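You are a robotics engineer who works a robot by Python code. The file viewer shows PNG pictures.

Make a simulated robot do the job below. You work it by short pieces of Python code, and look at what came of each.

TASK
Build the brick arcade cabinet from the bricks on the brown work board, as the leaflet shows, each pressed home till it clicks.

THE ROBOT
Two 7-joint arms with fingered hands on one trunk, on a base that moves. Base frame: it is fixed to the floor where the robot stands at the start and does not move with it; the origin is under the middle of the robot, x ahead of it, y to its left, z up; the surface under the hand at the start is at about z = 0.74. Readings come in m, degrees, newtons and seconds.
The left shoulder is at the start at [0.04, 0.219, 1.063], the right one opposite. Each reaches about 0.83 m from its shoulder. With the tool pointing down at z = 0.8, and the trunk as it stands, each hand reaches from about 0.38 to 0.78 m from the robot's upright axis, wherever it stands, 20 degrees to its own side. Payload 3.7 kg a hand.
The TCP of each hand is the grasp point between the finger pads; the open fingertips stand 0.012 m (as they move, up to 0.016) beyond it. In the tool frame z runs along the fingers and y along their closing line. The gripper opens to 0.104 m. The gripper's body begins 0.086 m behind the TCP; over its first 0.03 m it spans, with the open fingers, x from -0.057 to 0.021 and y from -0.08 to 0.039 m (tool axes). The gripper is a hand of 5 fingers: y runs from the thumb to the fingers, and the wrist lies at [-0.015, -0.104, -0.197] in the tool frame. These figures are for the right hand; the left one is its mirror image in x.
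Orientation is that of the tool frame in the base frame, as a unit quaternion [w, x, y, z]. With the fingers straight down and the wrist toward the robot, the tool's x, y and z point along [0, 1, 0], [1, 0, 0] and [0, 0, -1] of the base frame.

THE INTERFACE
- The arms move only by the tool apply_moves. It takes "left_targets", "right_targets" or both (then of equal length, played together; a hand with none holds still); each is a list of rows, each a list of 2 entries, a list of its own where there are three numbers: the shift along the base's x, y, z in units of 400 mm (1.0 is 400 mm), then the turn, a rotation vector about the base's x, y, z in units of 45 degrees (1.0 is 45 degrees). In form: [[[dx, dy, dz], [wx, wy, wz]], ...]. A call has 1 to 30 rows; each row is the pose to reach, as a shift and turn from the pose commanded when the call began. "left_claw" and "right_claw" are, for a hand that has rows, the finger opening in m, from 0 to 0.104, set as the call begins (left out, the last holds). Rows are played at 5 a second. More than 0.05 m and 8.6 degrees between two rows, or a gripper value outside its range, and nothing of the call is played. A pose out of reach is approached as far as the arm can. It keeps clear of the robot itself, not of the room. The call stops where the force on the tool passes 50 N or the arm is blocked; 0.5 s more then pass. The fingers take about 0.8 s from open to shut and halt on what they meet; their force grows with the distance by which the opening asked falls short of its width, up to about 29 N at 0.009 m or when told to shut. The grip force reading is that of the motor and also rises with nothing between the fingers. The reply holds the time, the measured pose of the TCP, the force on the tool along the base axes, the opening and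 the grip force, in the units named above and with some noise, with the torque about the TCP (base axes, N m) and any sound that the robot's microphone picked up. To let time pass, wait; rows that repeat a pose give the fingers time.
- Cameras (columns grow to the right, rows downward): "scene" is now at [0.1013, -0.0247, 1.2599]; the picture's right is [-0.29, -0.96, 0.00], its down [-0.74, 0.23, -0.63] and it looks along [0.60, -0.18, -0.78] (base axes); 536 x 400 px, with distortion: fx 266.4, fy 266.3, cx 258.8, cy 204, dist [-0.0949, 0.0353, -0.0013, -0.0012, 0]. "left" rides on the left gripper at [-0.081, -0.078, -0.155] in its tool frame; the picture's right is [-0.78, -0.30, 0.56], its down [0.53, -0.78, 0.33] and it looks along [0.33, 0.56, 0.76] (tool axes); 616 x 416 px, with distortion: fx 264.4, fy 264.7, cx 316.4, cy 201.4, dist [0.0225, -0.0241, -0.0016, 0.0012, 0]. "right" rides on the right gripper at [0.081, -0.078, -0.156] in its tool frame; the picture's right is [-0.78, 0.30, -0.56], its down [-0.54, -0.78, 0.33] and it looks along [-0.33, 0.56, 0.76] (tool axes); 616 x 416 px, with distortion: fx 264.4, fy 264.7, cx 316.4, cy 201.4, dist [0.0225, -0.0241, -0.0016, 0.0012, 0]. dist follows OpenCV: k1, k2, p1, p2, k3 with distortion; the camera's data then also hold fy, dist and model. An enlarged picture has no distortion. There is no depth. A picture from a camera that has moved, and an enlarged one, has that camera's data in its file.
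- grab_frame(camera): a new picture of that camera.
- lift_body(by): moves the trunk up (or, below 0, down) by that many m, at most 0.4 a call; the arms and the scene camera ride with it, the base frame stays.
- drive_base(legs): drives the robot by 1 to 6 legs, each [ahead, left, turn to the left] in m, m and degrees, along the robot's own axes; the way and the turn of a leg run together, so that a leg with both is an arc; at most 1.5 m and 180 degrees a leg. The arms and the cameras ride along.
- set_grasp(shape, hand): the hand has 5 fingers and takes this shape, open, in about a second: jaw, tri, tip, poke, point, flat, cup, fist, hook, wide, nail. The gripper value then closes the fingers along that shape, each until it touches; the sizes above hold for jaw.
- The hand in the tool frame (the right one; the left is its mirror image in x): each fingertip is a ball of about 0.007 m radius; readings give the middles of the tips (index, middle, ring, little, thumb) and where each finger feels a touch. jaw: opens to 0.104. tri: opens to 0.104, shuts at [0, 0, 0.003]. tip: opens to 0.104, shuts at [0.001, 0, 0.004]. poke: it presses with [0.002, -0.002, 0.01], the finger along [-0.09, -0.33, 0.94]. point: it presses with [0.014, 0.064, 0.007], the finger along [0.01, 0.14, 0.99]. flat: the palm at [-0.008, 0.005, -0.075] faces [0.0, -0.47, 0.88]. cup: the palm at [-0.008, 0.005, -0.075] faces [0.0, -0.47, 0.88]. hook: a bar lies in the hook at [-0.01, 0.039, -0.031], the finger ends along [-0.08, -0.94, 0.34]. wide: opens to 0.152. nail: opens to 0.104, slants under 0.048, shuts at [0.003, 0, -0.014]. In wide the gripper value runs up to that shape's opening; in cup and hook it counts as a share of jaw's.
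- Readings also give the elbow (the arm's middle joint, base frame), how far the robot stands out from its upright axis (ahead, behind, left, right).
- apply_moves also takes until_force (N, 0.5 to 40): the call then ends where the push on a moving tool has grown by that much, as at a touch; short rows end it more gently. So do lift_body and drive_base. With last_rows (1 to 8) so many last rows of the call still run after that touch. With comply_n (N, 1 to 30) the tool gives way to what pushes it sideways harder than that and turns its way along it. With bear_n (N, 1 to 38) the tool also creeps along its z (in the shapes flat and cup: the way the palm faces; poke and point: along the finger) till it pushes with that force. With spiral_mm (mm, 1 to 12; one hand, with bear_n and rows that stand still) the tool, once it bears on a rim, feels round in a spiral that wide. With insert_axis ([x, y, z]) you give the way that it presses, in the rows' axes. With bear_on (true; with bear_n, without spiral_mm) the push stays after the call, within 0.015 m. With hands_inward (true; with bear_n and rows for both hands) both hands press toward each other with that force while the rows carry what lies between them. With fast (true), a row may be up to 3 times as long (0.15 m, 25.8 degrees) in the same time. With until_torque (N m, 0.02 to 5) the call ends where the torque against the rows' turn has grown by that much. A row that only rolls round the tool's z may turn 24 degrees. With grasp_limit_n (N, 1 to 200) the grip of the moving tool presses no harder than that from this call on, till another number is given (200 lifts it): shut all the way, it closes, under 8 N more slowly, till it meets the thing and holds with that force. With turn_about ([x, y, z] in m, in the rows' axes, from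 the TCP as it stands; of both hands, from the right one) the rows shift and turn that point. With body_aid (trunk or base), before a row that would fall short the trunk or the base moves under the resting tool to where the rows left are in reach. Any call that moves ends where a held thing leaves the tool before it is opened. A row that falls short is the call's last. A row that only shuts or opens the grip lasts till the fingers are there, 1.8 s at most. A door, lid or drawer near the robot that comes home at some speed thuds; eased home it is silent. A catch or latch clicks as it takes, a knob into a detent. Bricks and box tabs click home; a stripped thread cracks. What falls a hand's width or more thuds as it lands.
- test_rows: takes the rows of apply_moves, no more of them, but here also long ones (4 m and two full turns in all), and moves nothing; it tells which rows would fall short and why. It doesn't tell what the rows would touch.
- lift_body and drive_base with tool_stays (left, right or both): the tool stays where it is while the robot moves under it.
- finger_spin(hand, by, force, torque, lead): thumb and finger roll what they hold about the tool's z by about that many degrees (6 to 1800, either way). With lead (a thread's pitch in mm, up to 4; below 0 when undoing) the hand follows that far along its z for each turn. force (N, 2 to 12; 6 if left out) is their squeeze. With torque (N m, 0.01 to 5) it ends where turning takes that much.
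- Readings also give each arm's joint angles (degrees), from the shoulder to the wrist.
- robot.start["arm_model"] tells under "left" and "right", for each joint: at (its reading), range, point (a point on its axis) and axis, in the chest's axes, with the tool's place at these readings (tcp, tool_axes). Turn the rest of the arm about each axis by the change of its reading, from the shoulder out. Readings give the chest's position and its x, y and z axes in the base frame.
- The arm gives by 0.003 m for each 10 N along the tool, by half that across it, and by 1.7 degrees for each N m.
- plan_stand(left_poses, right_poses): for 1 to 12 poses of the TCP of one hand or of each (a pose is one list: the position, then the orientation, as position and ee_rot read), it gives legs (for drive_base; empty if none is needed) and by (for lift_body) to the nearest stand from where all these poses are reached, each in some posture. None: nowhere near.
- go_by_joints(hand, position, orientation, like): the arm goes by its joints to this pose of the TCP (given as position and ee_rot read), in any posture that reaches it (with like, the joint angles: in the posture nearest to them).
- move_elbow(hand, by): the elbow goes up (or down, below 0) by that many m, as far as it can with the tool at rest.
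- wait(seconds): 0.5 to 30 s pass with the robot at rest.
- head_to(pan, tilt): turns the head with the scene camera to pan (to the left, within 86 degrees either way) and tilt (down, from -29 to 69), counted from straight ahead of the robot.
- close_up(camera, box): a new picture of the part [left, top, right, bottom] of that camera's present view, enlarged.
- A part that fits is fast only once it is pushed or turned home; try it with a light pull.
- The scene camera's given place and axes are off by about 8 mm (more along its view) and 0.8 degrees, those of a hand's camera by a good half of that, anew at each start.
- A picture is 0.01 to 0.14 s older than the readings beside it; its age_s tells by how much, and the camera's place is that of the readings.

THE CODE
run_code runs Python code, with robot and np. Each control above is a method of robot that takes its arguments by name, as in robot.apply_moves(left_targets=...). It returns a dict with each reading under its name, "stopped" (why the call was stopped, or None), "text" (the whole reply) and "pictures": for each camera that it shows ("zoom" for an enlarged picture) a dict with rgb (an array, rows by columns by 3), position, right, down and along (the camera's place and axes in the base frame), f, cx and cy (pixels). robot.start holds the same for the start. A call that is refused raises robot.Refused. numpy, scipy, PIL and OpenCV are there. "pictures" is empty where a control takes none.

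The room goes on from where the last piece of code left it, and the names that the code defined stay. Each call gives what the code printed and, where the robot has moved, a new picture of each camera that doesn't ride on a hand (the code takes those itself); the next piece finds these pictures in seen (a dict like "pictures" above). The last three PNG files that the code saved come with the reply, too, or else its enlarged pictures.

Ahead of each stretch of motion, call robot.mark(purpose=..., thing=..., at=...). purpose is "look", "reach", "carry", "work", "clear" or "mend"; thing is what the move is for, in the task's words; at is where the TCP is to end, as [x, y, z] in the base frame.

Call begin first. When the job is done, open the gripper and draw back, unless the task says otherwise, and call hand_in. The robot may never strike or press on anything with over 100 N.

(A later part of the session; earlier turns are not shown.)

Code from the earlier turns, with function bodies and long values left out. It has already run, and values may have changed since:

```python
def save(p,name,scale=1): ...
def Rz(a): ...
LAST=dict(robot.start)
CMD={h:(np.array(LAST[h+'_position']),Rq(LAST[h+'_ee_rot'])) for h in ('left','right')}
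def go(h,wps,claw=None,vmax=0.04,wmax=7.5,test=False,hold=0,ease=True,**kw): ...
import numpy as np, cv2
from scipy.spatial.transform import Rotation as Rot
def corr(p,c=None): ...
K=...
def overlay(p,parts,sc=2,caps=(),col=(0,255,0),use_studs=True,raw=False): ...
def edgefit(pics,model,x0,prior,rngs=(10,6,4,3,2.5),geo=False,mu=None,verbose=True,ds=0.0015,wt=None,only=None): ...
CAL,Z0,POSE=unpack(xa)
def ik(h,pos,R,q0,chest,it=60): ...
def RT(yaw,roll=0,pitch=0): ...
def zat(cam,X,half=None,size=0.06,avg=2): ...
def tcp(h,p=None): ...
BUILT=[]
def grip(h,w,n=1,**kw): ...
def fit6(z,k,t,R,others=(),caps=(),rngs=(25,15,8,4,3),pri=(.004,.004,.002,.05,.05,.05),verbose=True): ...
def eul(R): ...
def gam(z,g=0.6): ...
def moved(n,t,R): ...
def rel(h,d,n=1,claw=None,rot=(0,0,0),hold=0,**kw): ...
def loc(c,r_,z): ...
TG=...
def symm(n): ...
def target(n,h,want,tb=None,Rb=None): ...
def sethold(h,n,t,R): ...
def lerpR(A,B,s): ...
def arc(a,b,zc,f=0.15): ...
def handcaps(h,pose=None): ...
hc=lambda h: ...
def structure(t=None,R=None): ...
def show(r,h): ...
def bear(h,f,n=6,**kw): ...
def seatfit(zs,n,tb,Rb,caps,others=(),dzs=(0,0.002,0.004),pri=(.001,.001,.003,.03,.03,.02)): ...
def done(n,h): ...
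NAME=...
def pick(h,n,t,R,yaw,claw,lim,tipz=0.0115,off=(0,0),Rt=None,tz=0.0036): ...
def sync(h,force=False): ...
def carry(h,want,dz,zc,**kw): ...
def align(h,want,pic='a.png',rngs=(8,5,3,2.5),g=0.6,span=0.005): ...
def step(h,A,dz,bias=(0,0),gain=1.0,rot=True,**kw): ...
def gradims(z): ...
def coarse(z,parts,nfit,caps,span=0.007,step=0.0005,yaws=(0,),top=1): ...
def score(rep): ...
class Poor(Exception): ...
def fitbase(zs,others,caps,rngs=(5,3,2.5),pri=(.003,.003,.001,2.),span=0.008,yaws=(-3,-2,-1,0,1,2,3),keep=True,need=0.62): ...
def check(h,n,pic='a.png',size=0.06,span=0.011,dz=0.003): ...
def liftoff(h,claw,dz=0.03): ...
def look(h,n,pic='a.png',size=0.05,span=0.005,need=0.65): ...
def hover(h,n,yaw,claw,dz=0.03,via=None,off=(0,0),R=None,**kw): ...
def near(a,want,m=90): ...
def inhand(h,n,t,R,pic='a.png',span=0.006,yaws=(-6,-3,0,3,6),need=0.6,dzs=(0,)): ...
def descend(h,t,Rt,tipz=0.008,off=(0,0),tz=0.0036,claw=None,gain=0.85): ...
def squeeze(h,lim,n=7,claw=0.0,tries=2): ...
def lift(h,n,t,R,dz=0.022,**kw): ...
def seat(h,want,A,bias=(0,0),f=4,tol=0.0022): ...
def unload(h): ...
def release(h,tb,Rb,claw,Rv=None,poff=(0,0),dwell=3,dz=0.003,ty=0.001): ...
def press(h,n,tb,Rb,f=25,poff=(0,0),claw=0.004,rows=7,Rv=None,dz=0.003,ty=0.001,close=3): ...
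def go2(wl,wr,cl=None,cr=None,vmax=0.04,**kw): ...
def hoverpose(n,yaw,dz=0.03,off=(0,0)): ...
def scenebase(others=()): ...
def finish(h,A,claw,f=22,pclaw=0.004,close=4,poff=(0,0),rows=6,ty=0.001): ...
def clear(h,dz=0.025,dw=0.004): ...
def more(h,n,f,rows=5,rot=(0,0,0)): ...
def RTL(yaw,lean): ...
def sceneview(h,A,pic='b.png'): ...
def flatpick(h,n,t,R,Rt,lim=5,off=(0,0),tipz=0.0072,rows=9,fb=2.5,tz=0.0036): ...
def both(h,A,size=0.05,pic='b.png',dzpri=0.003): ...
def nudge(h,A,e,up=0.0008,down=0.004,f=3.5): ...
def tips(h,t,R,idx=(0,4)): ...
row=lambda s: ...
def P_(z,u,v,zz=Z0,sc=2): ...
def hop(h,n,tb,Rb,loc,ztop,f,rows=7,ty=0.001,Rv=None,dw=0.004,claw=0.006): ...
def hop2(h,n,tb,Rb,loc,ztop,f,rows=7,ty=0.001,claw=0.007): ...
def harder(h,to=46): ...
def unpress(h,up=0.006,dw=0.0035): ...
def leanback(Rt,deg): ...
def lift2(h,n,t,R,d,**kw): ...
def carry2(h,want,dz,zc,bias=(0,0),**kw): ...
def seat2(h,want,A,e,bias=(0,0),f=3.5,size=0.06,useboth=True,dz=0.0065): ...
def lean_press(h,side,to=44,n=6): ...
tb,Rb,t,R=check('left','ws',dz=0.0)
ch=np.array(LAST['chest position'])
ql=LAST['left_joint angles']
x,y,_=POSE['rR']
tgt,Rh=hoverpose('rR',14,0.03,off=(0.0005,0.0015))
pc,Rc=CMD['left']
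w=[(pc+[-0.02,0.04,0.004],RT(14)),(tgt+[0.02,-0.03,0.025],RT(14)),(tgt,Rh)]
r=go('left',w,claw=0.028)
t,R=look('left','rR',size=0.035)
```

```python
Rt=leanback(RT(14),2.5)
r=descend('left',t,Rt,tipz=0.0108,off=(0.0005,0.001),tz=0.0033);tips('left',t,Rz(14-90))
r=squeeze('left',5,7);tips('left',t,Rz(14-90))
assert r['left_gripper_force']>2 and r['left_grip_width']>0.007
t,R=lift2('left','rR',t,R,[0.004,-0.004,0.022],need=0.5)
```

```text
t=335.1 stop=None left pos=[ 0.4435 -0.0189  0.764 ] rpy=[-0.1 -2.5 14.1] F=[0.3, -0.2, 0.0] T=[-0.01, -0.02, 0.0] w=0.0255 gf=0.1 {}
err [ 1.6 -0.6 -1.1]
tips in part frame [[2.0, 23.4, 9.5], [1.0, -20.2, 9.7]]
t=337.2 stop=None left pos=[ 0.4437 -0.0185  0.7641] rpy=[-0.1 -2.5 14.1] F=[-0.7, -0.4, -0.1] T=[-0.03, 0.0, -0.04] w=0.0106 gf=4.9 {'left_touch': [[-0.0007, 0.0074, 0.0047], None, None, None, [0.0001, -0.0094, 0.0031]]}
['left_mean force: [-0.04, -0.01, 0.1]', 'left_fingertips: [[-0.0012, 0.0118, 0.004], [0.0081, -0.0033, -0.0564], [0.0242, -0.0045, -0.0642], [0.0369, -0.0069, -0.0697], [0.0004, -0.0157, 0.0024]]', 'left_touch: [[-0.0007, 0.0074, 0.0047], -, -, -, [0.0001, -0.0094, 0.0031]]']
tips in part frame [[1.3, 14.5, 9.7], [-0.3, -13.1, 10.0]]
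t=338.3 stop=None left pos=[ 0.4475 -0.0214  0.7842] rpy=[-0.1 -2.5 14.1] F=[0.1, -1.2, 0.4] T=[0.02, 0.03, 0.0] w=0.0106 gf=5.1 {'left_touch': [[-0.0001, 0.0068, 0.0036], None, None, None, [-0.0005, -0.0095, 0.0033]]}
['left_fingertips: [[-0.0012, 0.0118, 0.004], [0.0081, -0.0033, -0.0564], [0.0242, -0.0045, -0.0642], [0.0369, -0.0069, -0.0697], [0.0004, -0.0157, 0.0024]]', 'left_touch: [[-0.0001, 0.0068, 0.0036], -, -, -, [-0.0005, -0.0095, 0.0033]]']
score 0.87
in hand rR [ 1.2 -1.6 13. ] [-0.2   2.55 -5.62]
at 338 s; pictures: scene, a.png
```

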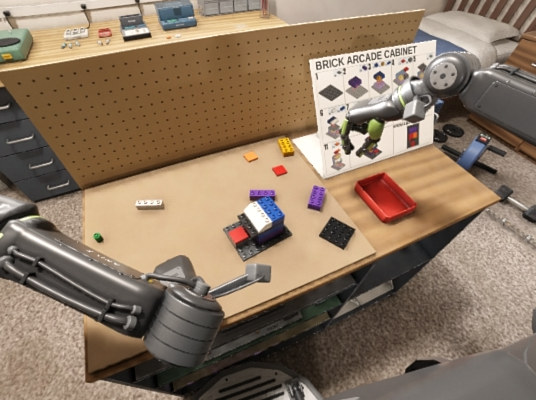

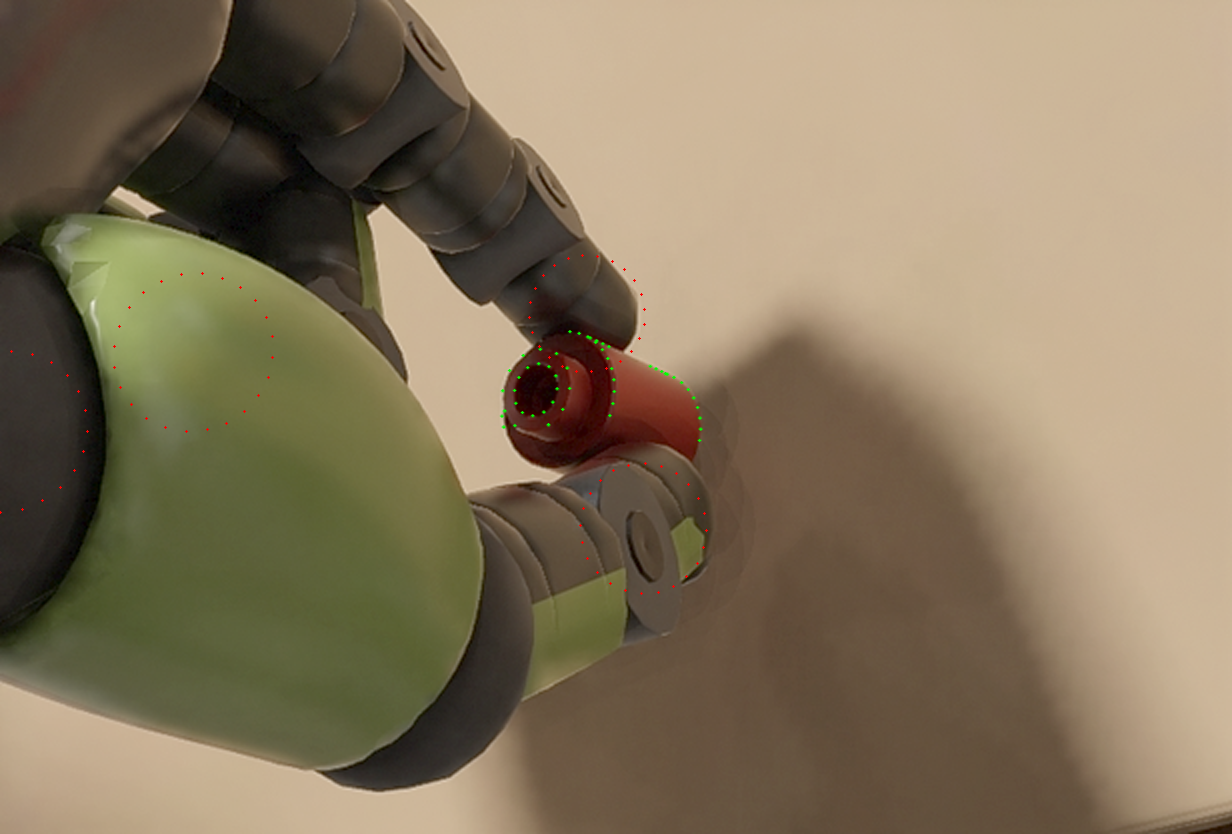

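```python
zs,st=scenebase()
carry2('left',14,0.014,0.835,bias=(-0.004,0))
A=align('left',14);e=both('left',A,size=0.05)
```

```text
base offset [-0.29 -0.33  0.07  0.04] score 0.91
base now [  0.563   -0.1822 -75.94  ]
hand yaw [-0.06 -2.55 14.  ]
t=340.4 stop=None left pos=[ 0.5817 -0.153   0.8274] rpy=[-0.1 -2.5 14. ] F=[0.0, 0.5, 0.0] T=[0.01, 0.03, 0.03] w=0.0105 gf=5.2 {'left_touch': [[-0.0001, 0.0071, 0.0036], None, None, None, [-0.0005, -0.0089, 0.0032]]}
err [ 1.1 -2.1 -1.6]
fit: [(0, 54, 0.26, 0.87)]
in hand rR [ 1.1 -1.6 13.2] [-0.27  2.68 -5.63]
base offset [ 0.28  0.52 -0.65 -0.02] score 0.88
base now [  0.5633  -0.1817 -75.96  ]
part off seat (plate axes, mm) [-1.28  0.11 12.92] turn [0.06 0.22 0.08] sd [0.66 0.92 1.47] [1.3  1.24 0.01]
base offset [-0.36 -0.67  0.15  0.05] score 0.86
both: off seat [-1.26  0.09 12.88] turn [-1.000e-02  2.800e-01  8.441e+01] sd [0.26 0.37 0.41] score 0.88
at 340 s; pictures: scene, a.png, b.png
```

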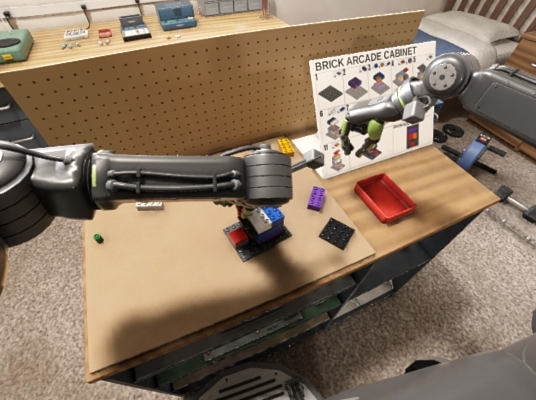

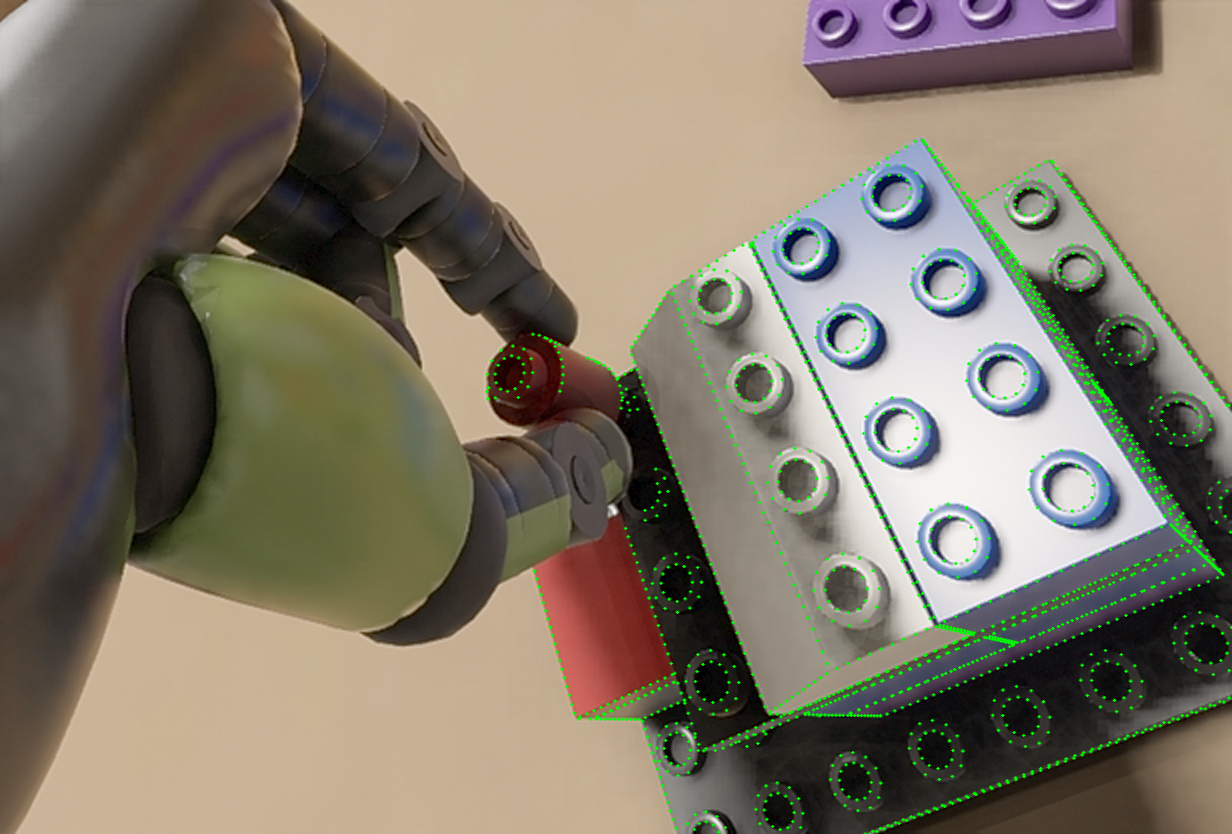

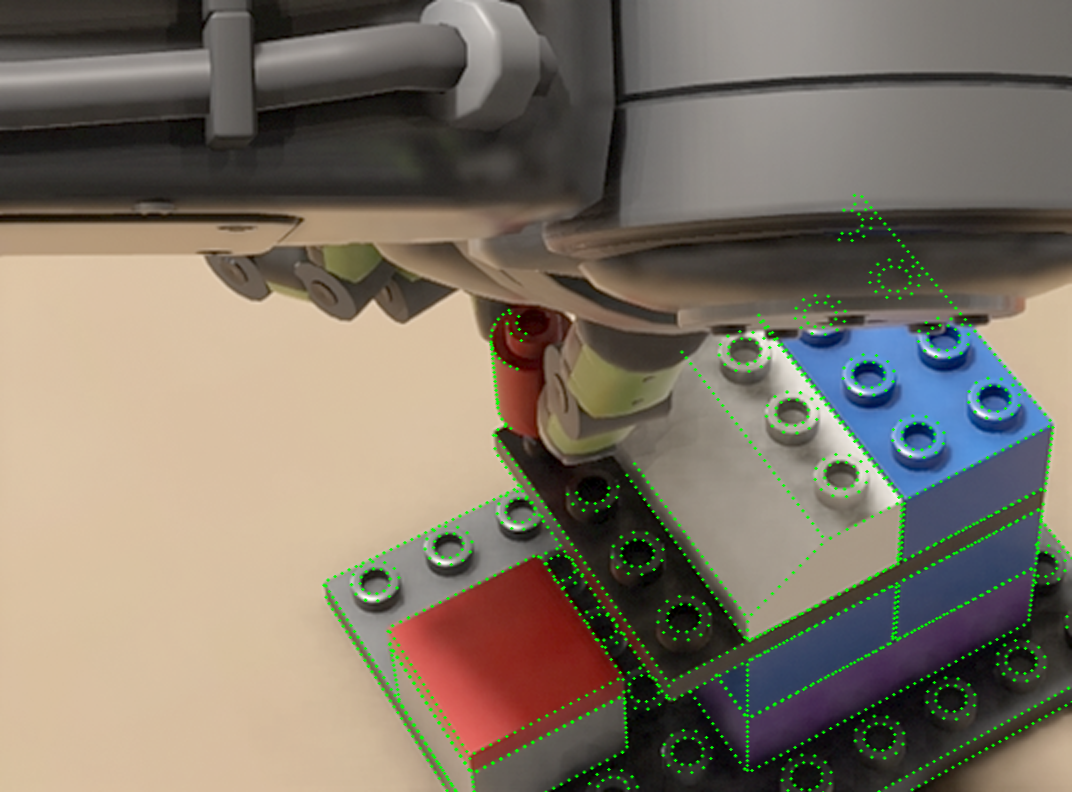

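```python
A,e=seat2('left',14,A,e,bias=(-0.0005,0),f=2.5,size=0.05)
```

```text
t=341.5 stop=None left pos=[ 0.5812 -0.1533  0.8216] rpy=[ 0.1 -3.1 14. ] F=[-0.3, 0.5, 0.5] T=[0.0, 0.01, 0.02] w=0.0105 gf=5.1 {'left_touch': [[0.0003, 0.0071, 0.004], None, None, None, [-0.0008, -0.0086, 0.0029]]}
fit: [(0, 49, 0.3, 0.78)]
in hand rR [ 0.7 -1.5 13.3] [-0.52  2.77 -5.62]
base offset [0.62 0.22 0.15 0.02] score 0.88
base now [  0.5639  -0.1815 -75.94  ]
part off seat (plate axes, mm) [-1.26 -0.32  6.07] turn [-0.3  -0.35  0.01] sd [0.72 0.96 1.52] [1.46 1.38 0.01]
base offset [-0.95 -0.9   0.34  0.03] score 0.84
both: off seat [-1.1  -0.52  6.36] turn [-0.27 -0.34 84.33] sd [0.28 0.39 0.45] score 0.89
t=343.0 stop=stopped in row 5 (left hand): the force on the tool changed by as much as was asked; the commanded pose now lies on the row's line, as far along as the tool got left pos=[ 0.5834 -0.1525  0.8195] rpy=[-0.  -2.9 13.9] F=[-0.1, 0.1, 1.2] T=[0.01, 0.02, -0.04] w=0.0106 gf=4.9 {'left_touch': [[0.0004, 0.0078, 0.0043], None, None, None, [-0.0001, -0.0094, 0.0027]]}
fit: [(0, 51, 0.34, 0.88)]
in hand rR [ 1.  -1.4 13. ] [-0.61  3.29 -5.63]
base offset [ 0.35 -0.26 -0.07 -0.15] score 0.87
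base now [  0.5642  -0.1817 -76.09  ]
part off seat (plate axes, mm) [-1.2   1.5   4.26] turn [-0.38  0.22 -0.02] sd [0.71 0.95 1.49] [1.39 1.37 0.01]
base offset [-1.22 -0.4   0.17  0.12] score 0.84
both: off seat [-0.98  1.18  4.64] turn [-0.27  0.43 84.44] sd [0.26 0.37 0.42] score 0.89
at 343 s; pictures: scene, a.png, b.png
```

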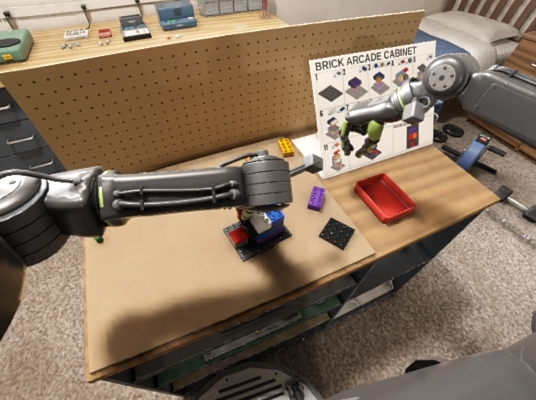

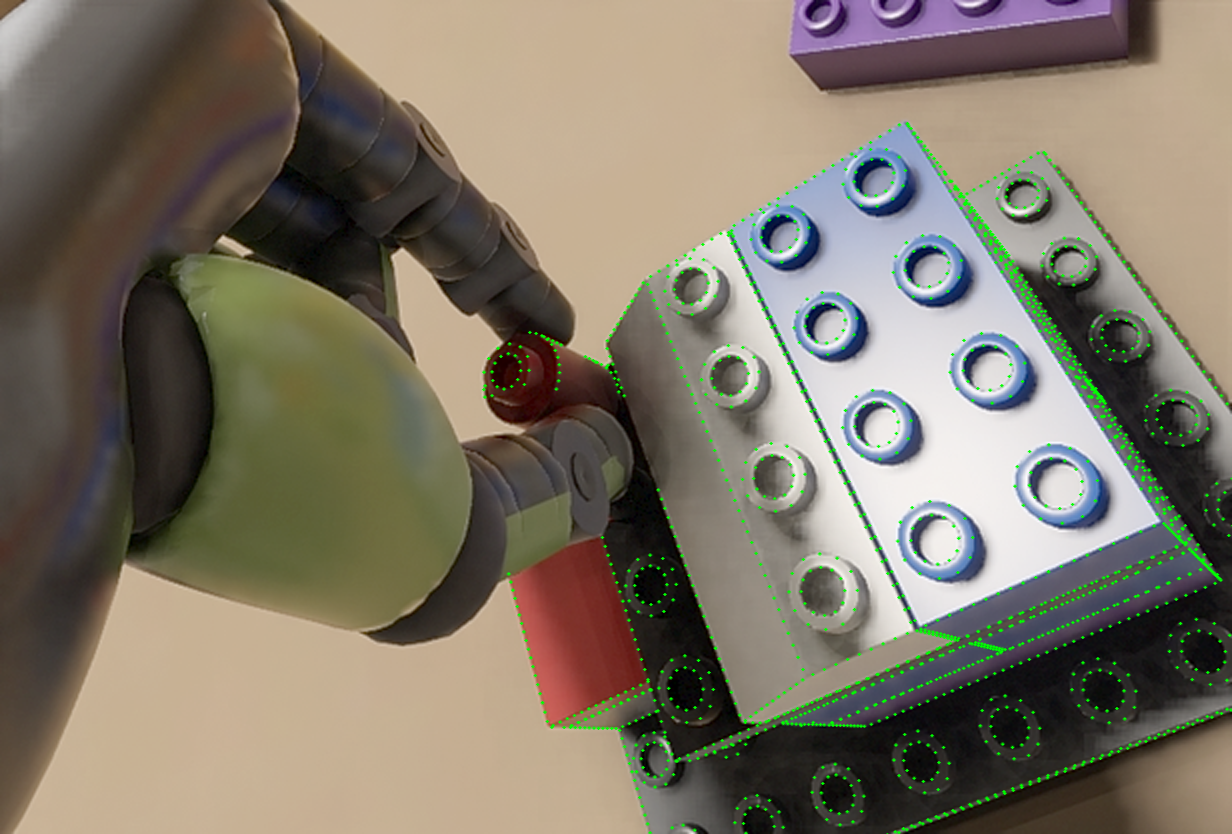

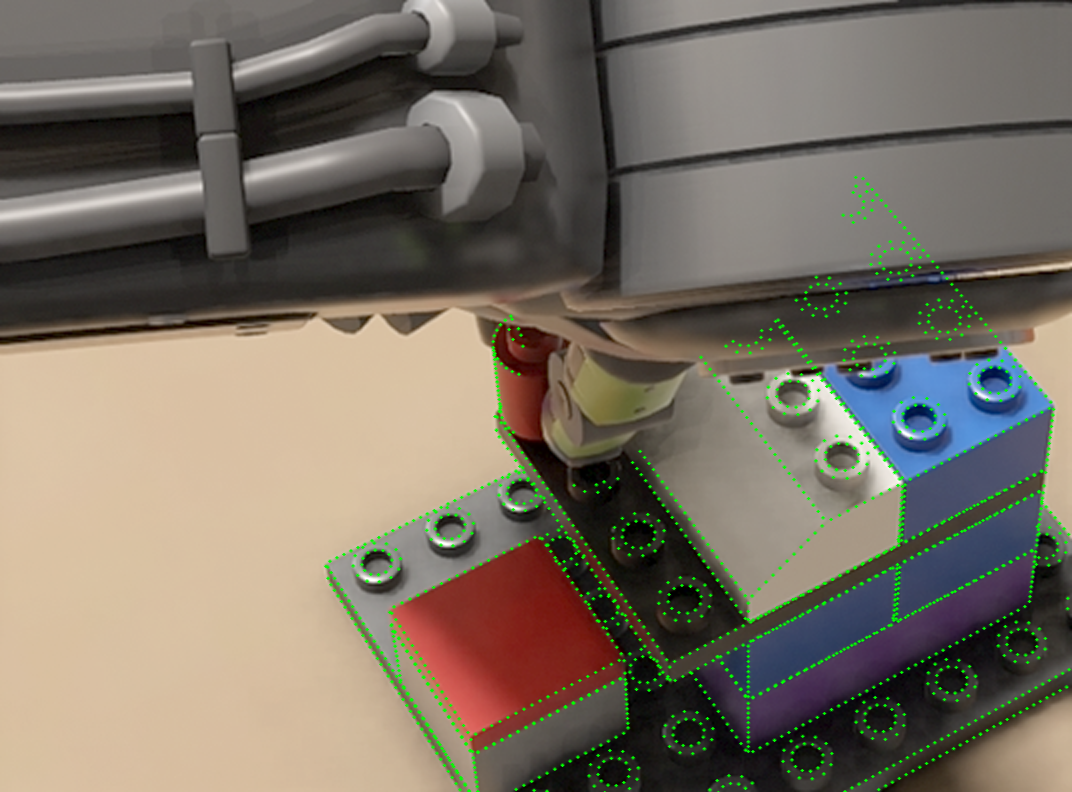

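```python
r=nudge('left',A,e,up=0.0003,down=0.0035,f=2.5)
A=align('left',14);e=both('left',A,size=0.04)
```

```text
t=344.9 stop=stopped in row 6 (left hand): the force on the tool changed by as much as was asked; the commanded pose now lies on the row's line, as far along as the tool got left pos=[ 0.5814 -0.1534  0.8193] rpy=[-0.  -2.9 13.8] F=[0.3, -0.3, 1.0] T=[0.01, -0.04, -0.01] w=0.0106 gf=5.2 {'left_touch': [[0.0006, 0.0074, 0.0044], None, None, None, [0.0001, -0.0093, 0.0029]]}
fit: [(0, 41, 0.42, 0.8)]
in hand rR [ 1.2 -1.6 12.9] [-1.32  2.97 -5.63]
base offset [-0.03  0.29 -0.36  0.02] score 0.87
base now [  0.5642  -0.1814 -76.07  ]
part off seat (plate axes, mm) [-0.85 -0.29  4.12] turn [-1.11 -0.17 -0.04] sd [0.73 0.97 1.5 ] [1.51 1.51 0.01]
base offset [-1.3  -0.76  0.17  0.09] score 0.84
both: off seat [-0.59 -0.49  4.54] turn [-1.21 -0.22 84.4 ] sd [0.31 0.45 0.45] score 0.85
at 345 s; pictures: scene, a.png, b.png
```

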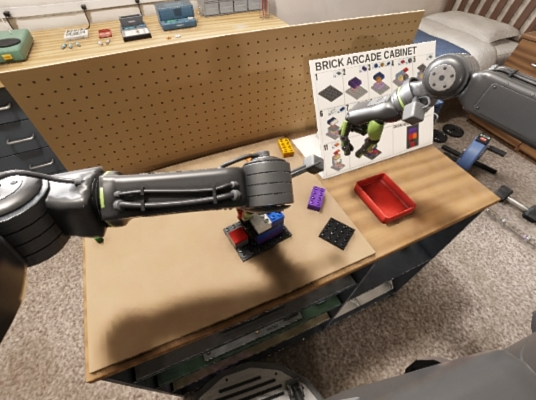

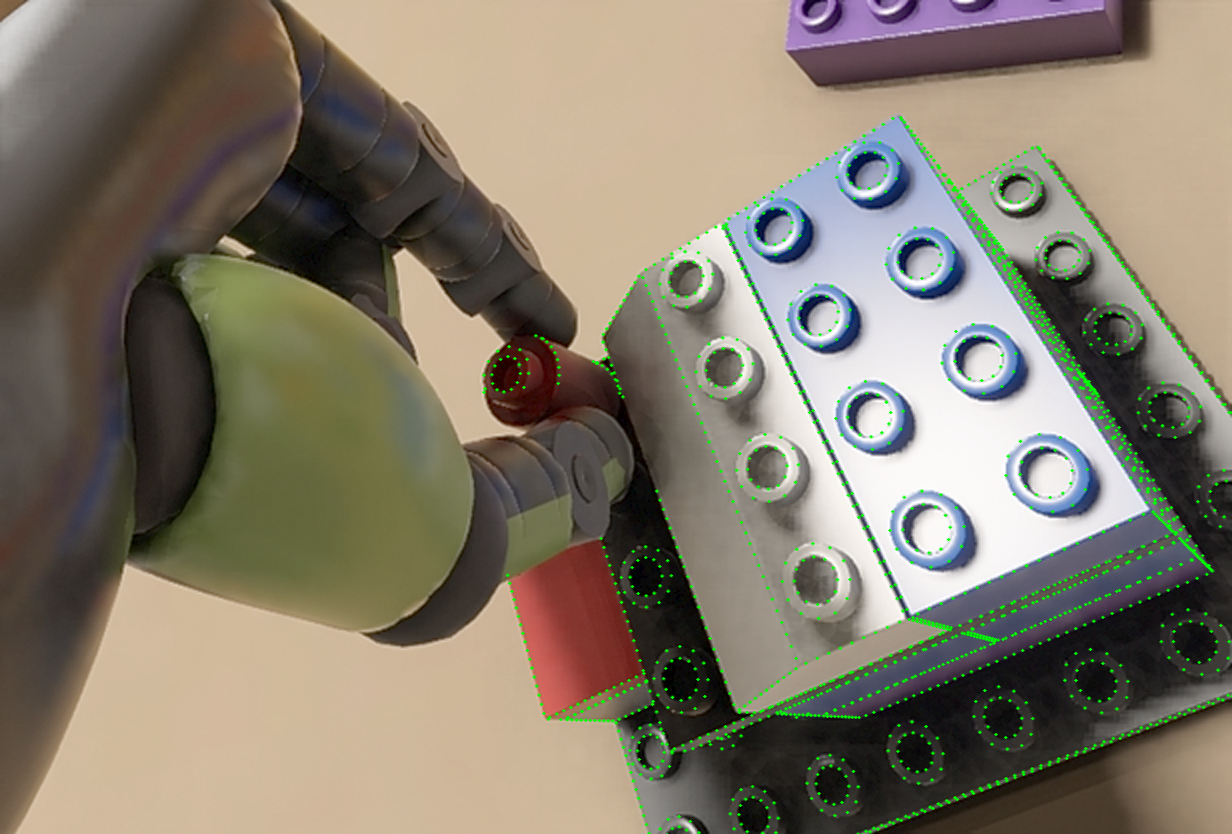

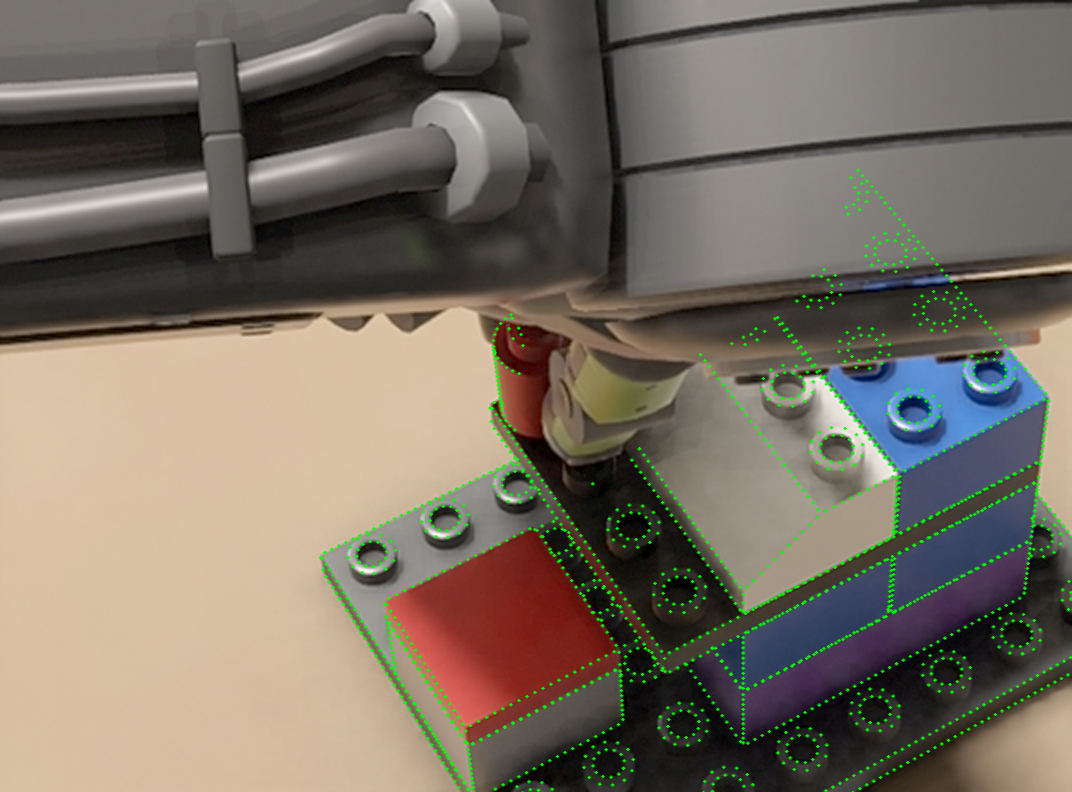

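```python
r=nudge('left',A,np.array([-0.00085,-0.0004]),up=0.0006,down=0.0035,f=3)
A=align('left',14);e=both('left',A,size=0.04)
```

```text
t=346.8 stop=stopped in row 7 (left hand): the force on the tool changed by as much as was asked; the commanded pose now lies on the row's line, as far along as the tool got left pos=[ 0.5828 -0.1556  0.8173] rpy=[-0.  -2.9 13.8] F=[-1.2, -1.3, 2.7] T=[0.03, -0.02, 0.03] w=0.0107 gf=4.9 {'left_touch': [[0.0003, 0.0066, 0.0037], None, None, None, [-0.0004, -0.0096, 0.003]]}
fit: [(0, 44, 0.67, 0.61)]
in hand rR [ 1.  -1.6 13.1] [-0.49  3.56 -5.63]
base offset [ 0.51 -0.96 -0.34  0.02] score 0.88
base now [  0.5647  -0.1824 -76.05  ]
part off seat (plate axes, mm) [1.05 0.17 2.48] turn [-0.41  0.46 -0.11] sd [0.74 0.98 1.47] [1.66 1.66 0.01]
base offset [-1.81  0.15  0.19  0.12] score 0.85
both: off seat [1.01 0.04 3.11] turn [ 1.27  0.56 84.32] sd [0.38 0.51 0.53] score 0.71
at 347 s; pictures: scene, a.png, b.png
```

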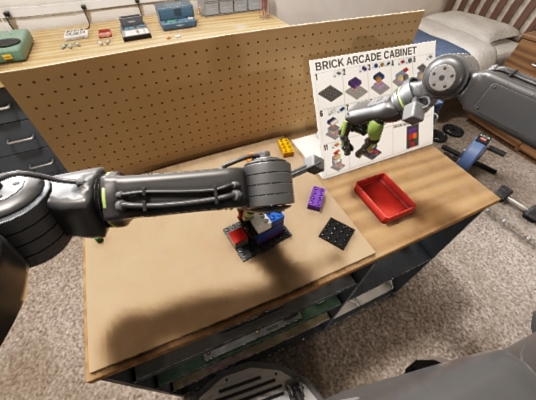

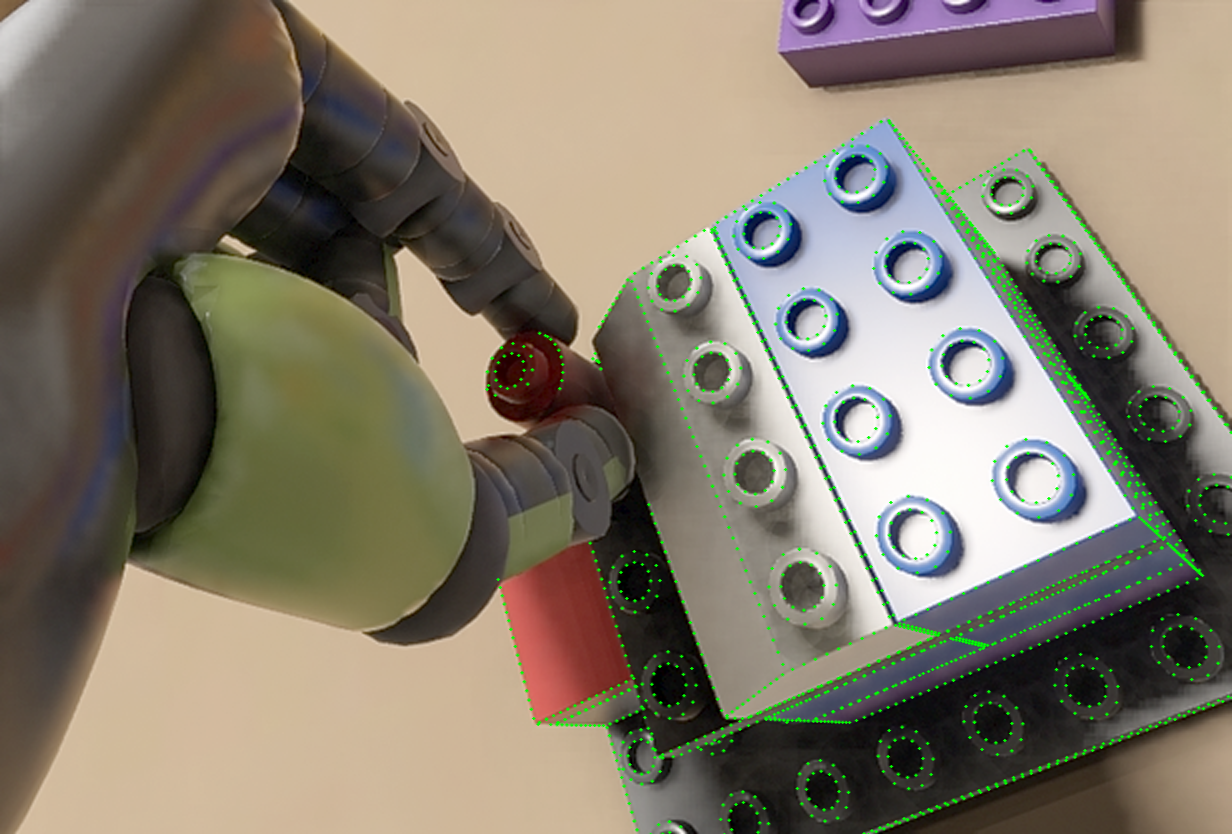

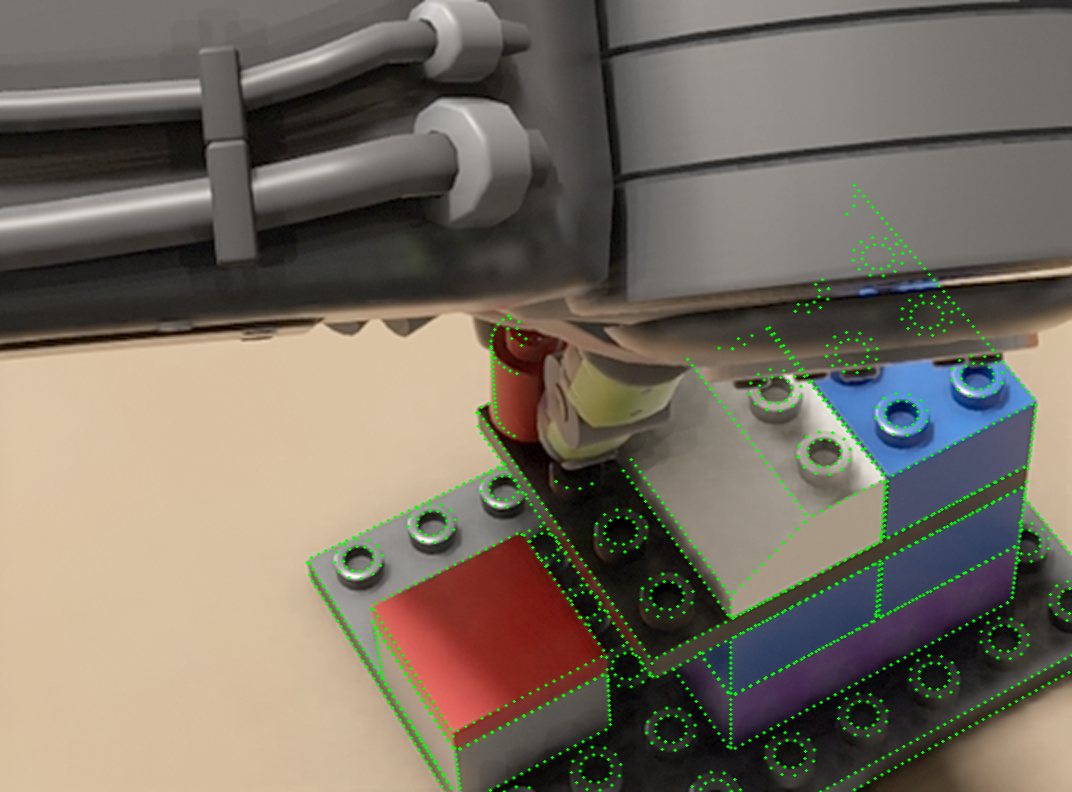

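```python
def fitround(h,n,tb,Rb,pic='a.png',x0=None):
    k=K[n];caps=handcaps(h);l=TG[n][0];c=tb+Rb@l+[0,0,0.012]
    zh=gam(zat(h,c,size=0.028,avg=3),0.5);zs=gam(zat('scene',c,size=0.04,avg=3),0.5)
    st=fitbase([zs],[(k,tb+Rb@l+[0,0,0.003],np.eye(3))],caps,span=0.004,keep=False,need=0.3)
    B=[(tb,Rb),st[0][1:]];Z=[zh,zs];Q=[corr(z) for z in Z];best=None
    def m(x,i):
        tb_,Rb_=B[i];return Q[i],[(k,tb_+Rb_@(l+x[:3]),Rb_@Rot.from_rotvec(np.r_[x[3:5],0]).as_matrix())]+[s for s,nn in zip(structure(tb_,Rb_),['base']+[b[0] for b in BUILT]) if nn!=n],caps
    for s in ([0,0,0.003,0,0],[0,0,0.003,0,0.1],[0,0,0.003,0,-0.1],[0,0,0.003,0.1,0],[0,0,0.003,-0.1,0],[0,0,0,0,0]):
        x,sd,rep=edgefit(Z,m,np.array(s,float),(.002,.002,.003,.15,.15),rngs=(10,6,4,3),only=[0],verbose=False)
        if best is None or score(rep)>best[0]: best=(score(rep),x)
    sc,x=best;print(n,'off',np.round(x[:3]*1000,2),'tilt',np.round(np.degrees(x[3:]),1),'score',round(sc,2))
    save(overlay(zh,m(x,0)[1],2,caps),pic);save(overlay(zs,m(x,1)[1],2,caps),'b.png');return x
x=fitround('left','rR',A['tb'],A['Rb'])
```

```text
base offset [-1.76  0.16  0.13  0.13] score 0.85
rR off [ 0.2  -0.06  3.24] tilt [-0.4  4.1] score 0.78
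at 347 s; pictures: a.png, b.png
```

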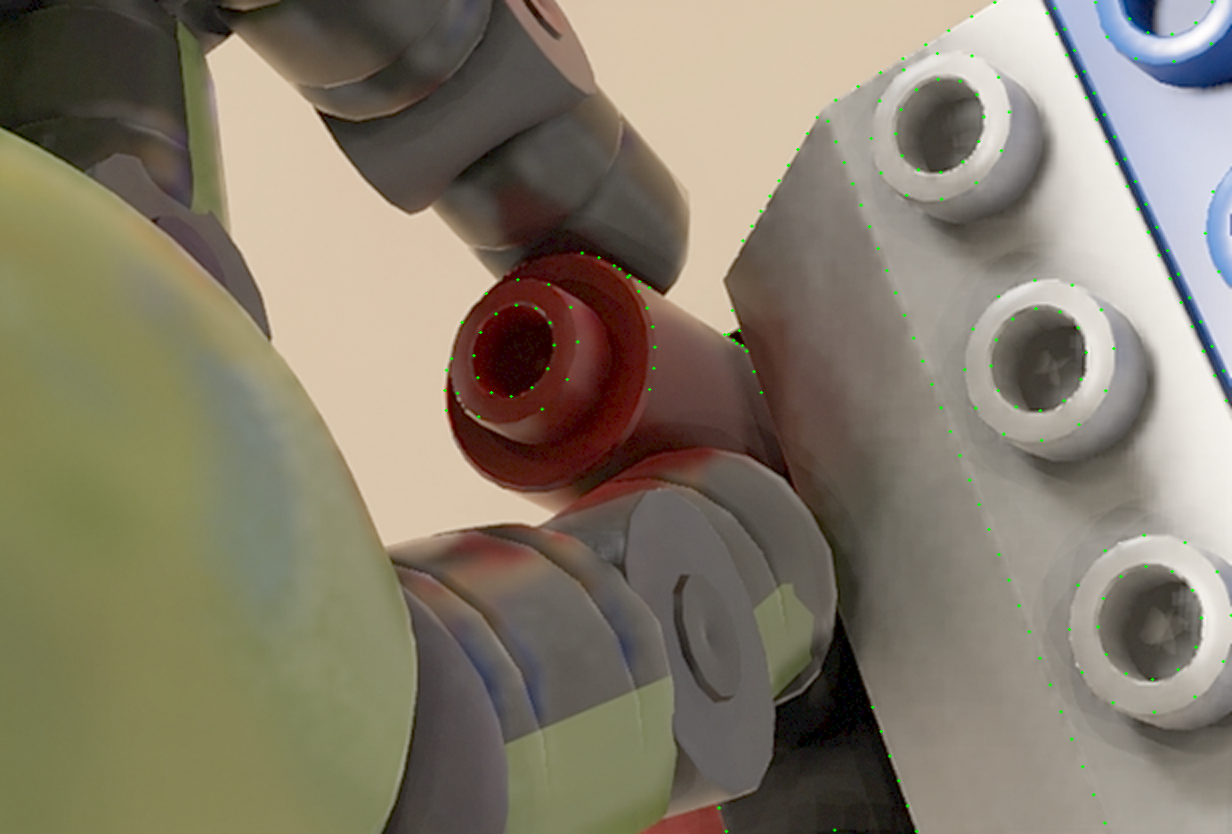

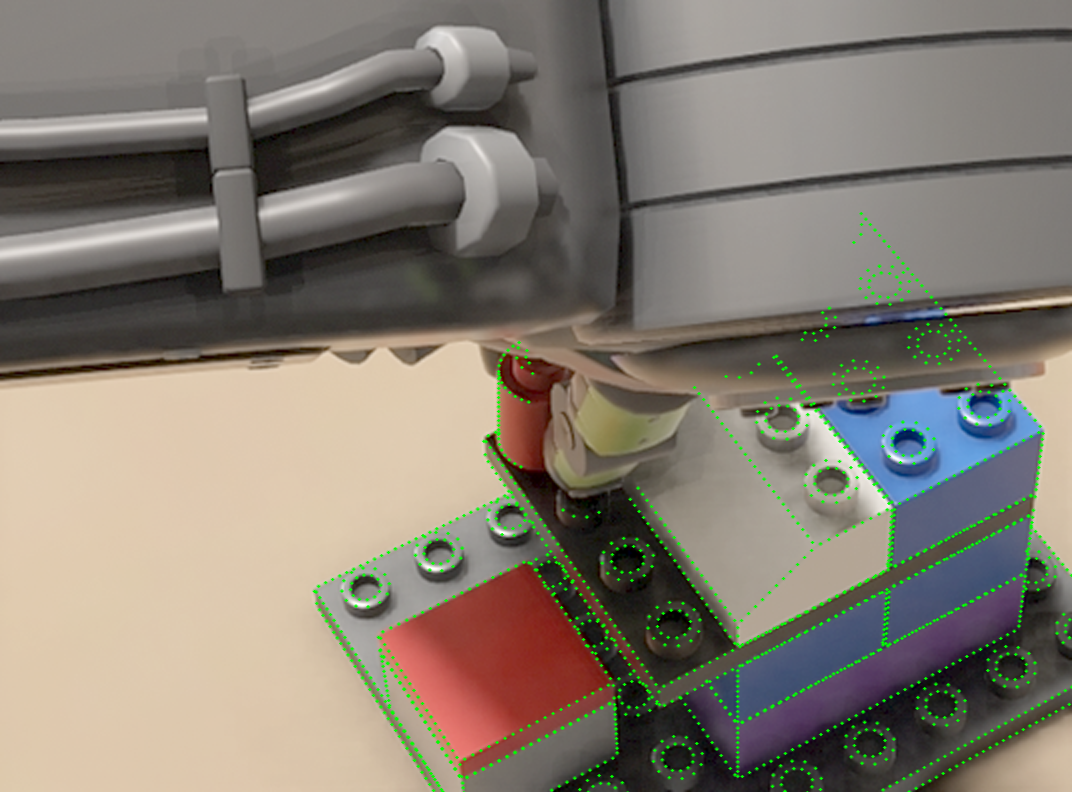

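```python
tb,Rb=A['tb'],A['Rb'];Rv=leanback(RT(14),4)
unload('left');release('left',tb,Rb,0.021,Rv=Rv,ty=-0.0008,dz=0.004)
tb,Rb,t,R=check('left','rR',dz=0.003,size=0.06);x=fitround('left','rR',tb,Rb)
```

```text
t=349.2 stop=None left pos=[ 0.5817 -0.1526  0.8442] rpy=[ 0.1 -3.7 14. ] F=[0.5, 0.1, 1.1] T=[0.03, 0.01, -0.02] w=0.0199 gf=0.1 {}
base offset [-0.56  0.76 -1.11  0.12] score 0.83
base now [  0.5642  -0.1816 -75.93  ]
base offset [-0.   0.  -1.1  0. ] score 0.85
base now [  0.5641  -0.1816 -75.93  ]
rR off seat mm [0.25 0.58 1.54] turn [-0.78  0.77  0.  ] score 0.62 sd z 1.45
base offset [-1.32 -0.28  0.22  0.05] score 0.88
rR off [ 0.14 -0.04  2.95] tilt [-0.1  3.8] score 0.87
at 349 s; pictures: scene, a.png, b.png
```

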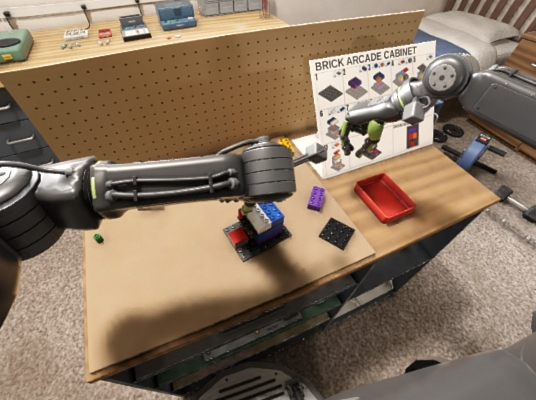

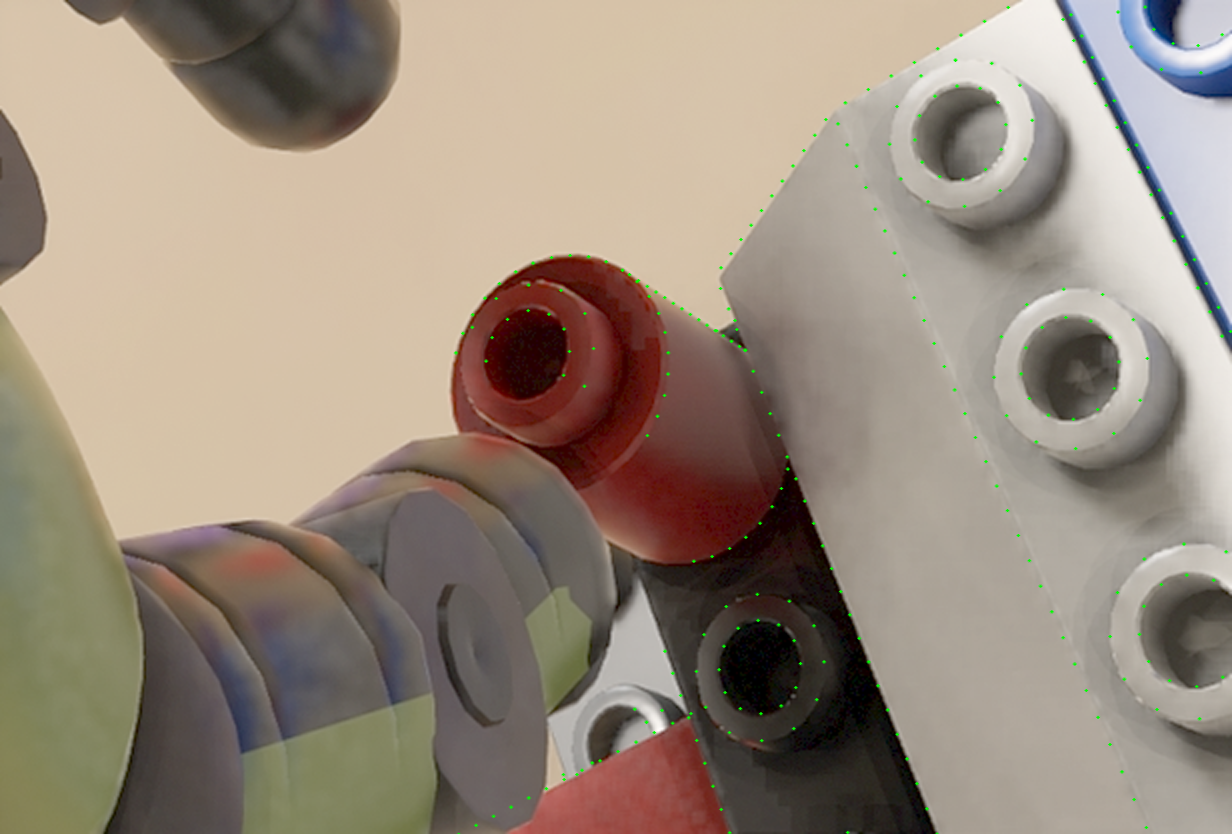

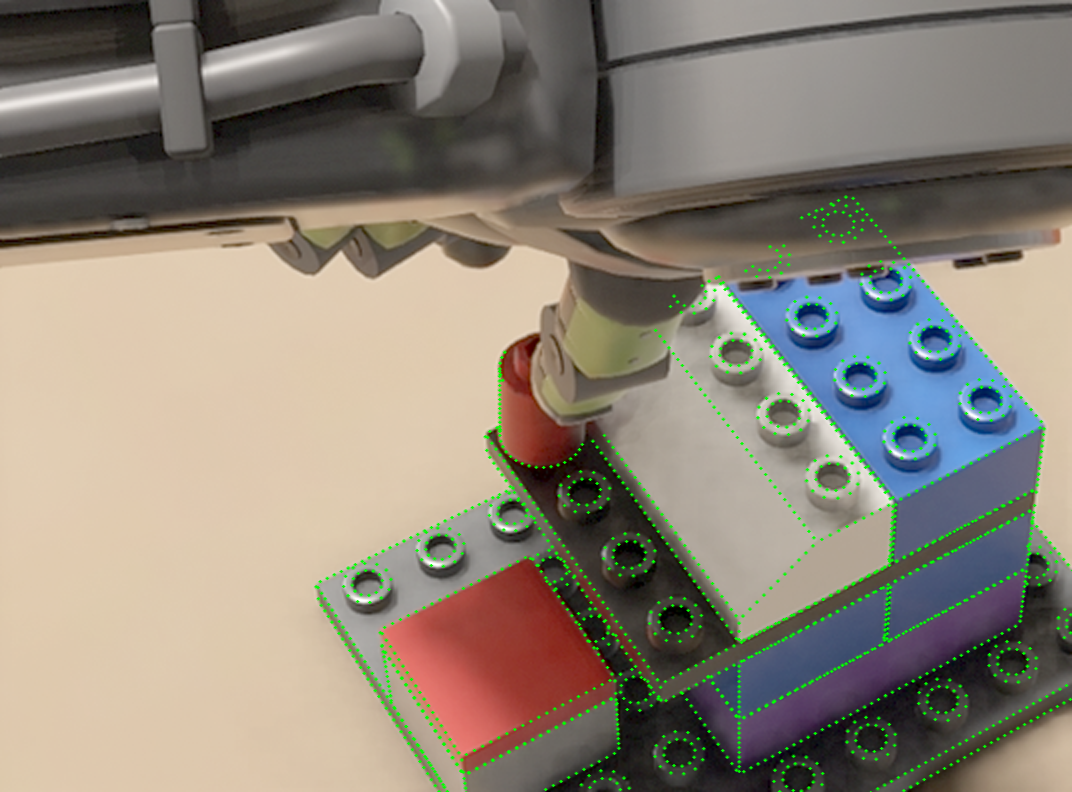

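```python
r=press('left','rR',tb,Rb,f=12,claw=0.001,rows=7,Rv=Rv,dz=0.003,ty=-0.0008,close=3,poff=(-0.0003,0))
tb,Rb,t,R=check('left','rR',dz=0.0,size=0.06);x=fitround('left','rR',tb,Rb)
```

```text
t=350.5 stop=None left pos=[ 0.5812 -0.1516  0.8416] rpy=[ 0.1 -3.7 14. ] F=[0.4, -0.1, -0.2] T=[0.0, -0.01, 0.02] w=0.0 gf=21.6 {}
t=352.4 stop=None left pos=[ 0.5834 -0.1519  0.8169] rpy=[ 0.1 -3.8 14.1] F=[-0.9, 3.1, 5.6] T=[0.01, 0.05, -0.01] w=0.0 gf=29.1 {'left_touch': [[-0.0038, -0.0097, -0.0068], None, None, None, [0.0015, 0.0018, -0.0068]]}
['left_mean force: [-0.3, 0.75, 2.81]', 'left_fingertips: [[-0.0062, -0.0183, -0.0043], [0.0088, -0.0015, -0.0545], [0.025, -0.0043, -0.0642], [0.037, -0.0064, -0.0692], [0.0053, 0.011, -0.0055]]', 'left_touch: [[-0.0038, -0.0097, -0.0068], -, -, -, [0.0015, 0.0018, -0.0068]]']
HEARD: None
base offset [ 0.65 -0.46 -0.97 -0.16] score 0.85
base now [  0.5648  -0.1821 -76.09  ]
base offset [-0.    0.   -0.97 -0.  ] score 0.86
base now [  0.5648  -0.1821 -76.09  ]
rR off seat mm [ 0.14  0.11 -0.  ] turn [-0.02  0.02 -0.  ] score 1.0 sd z 3.0
base offset [-1.56 -0.34  0.17  0.15] score 0.82
rR off [0.15 0.08 1.46] tilt [1.7 3.4] score 0.81
at 352 s; pictures: scene, a.png, b.png
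```

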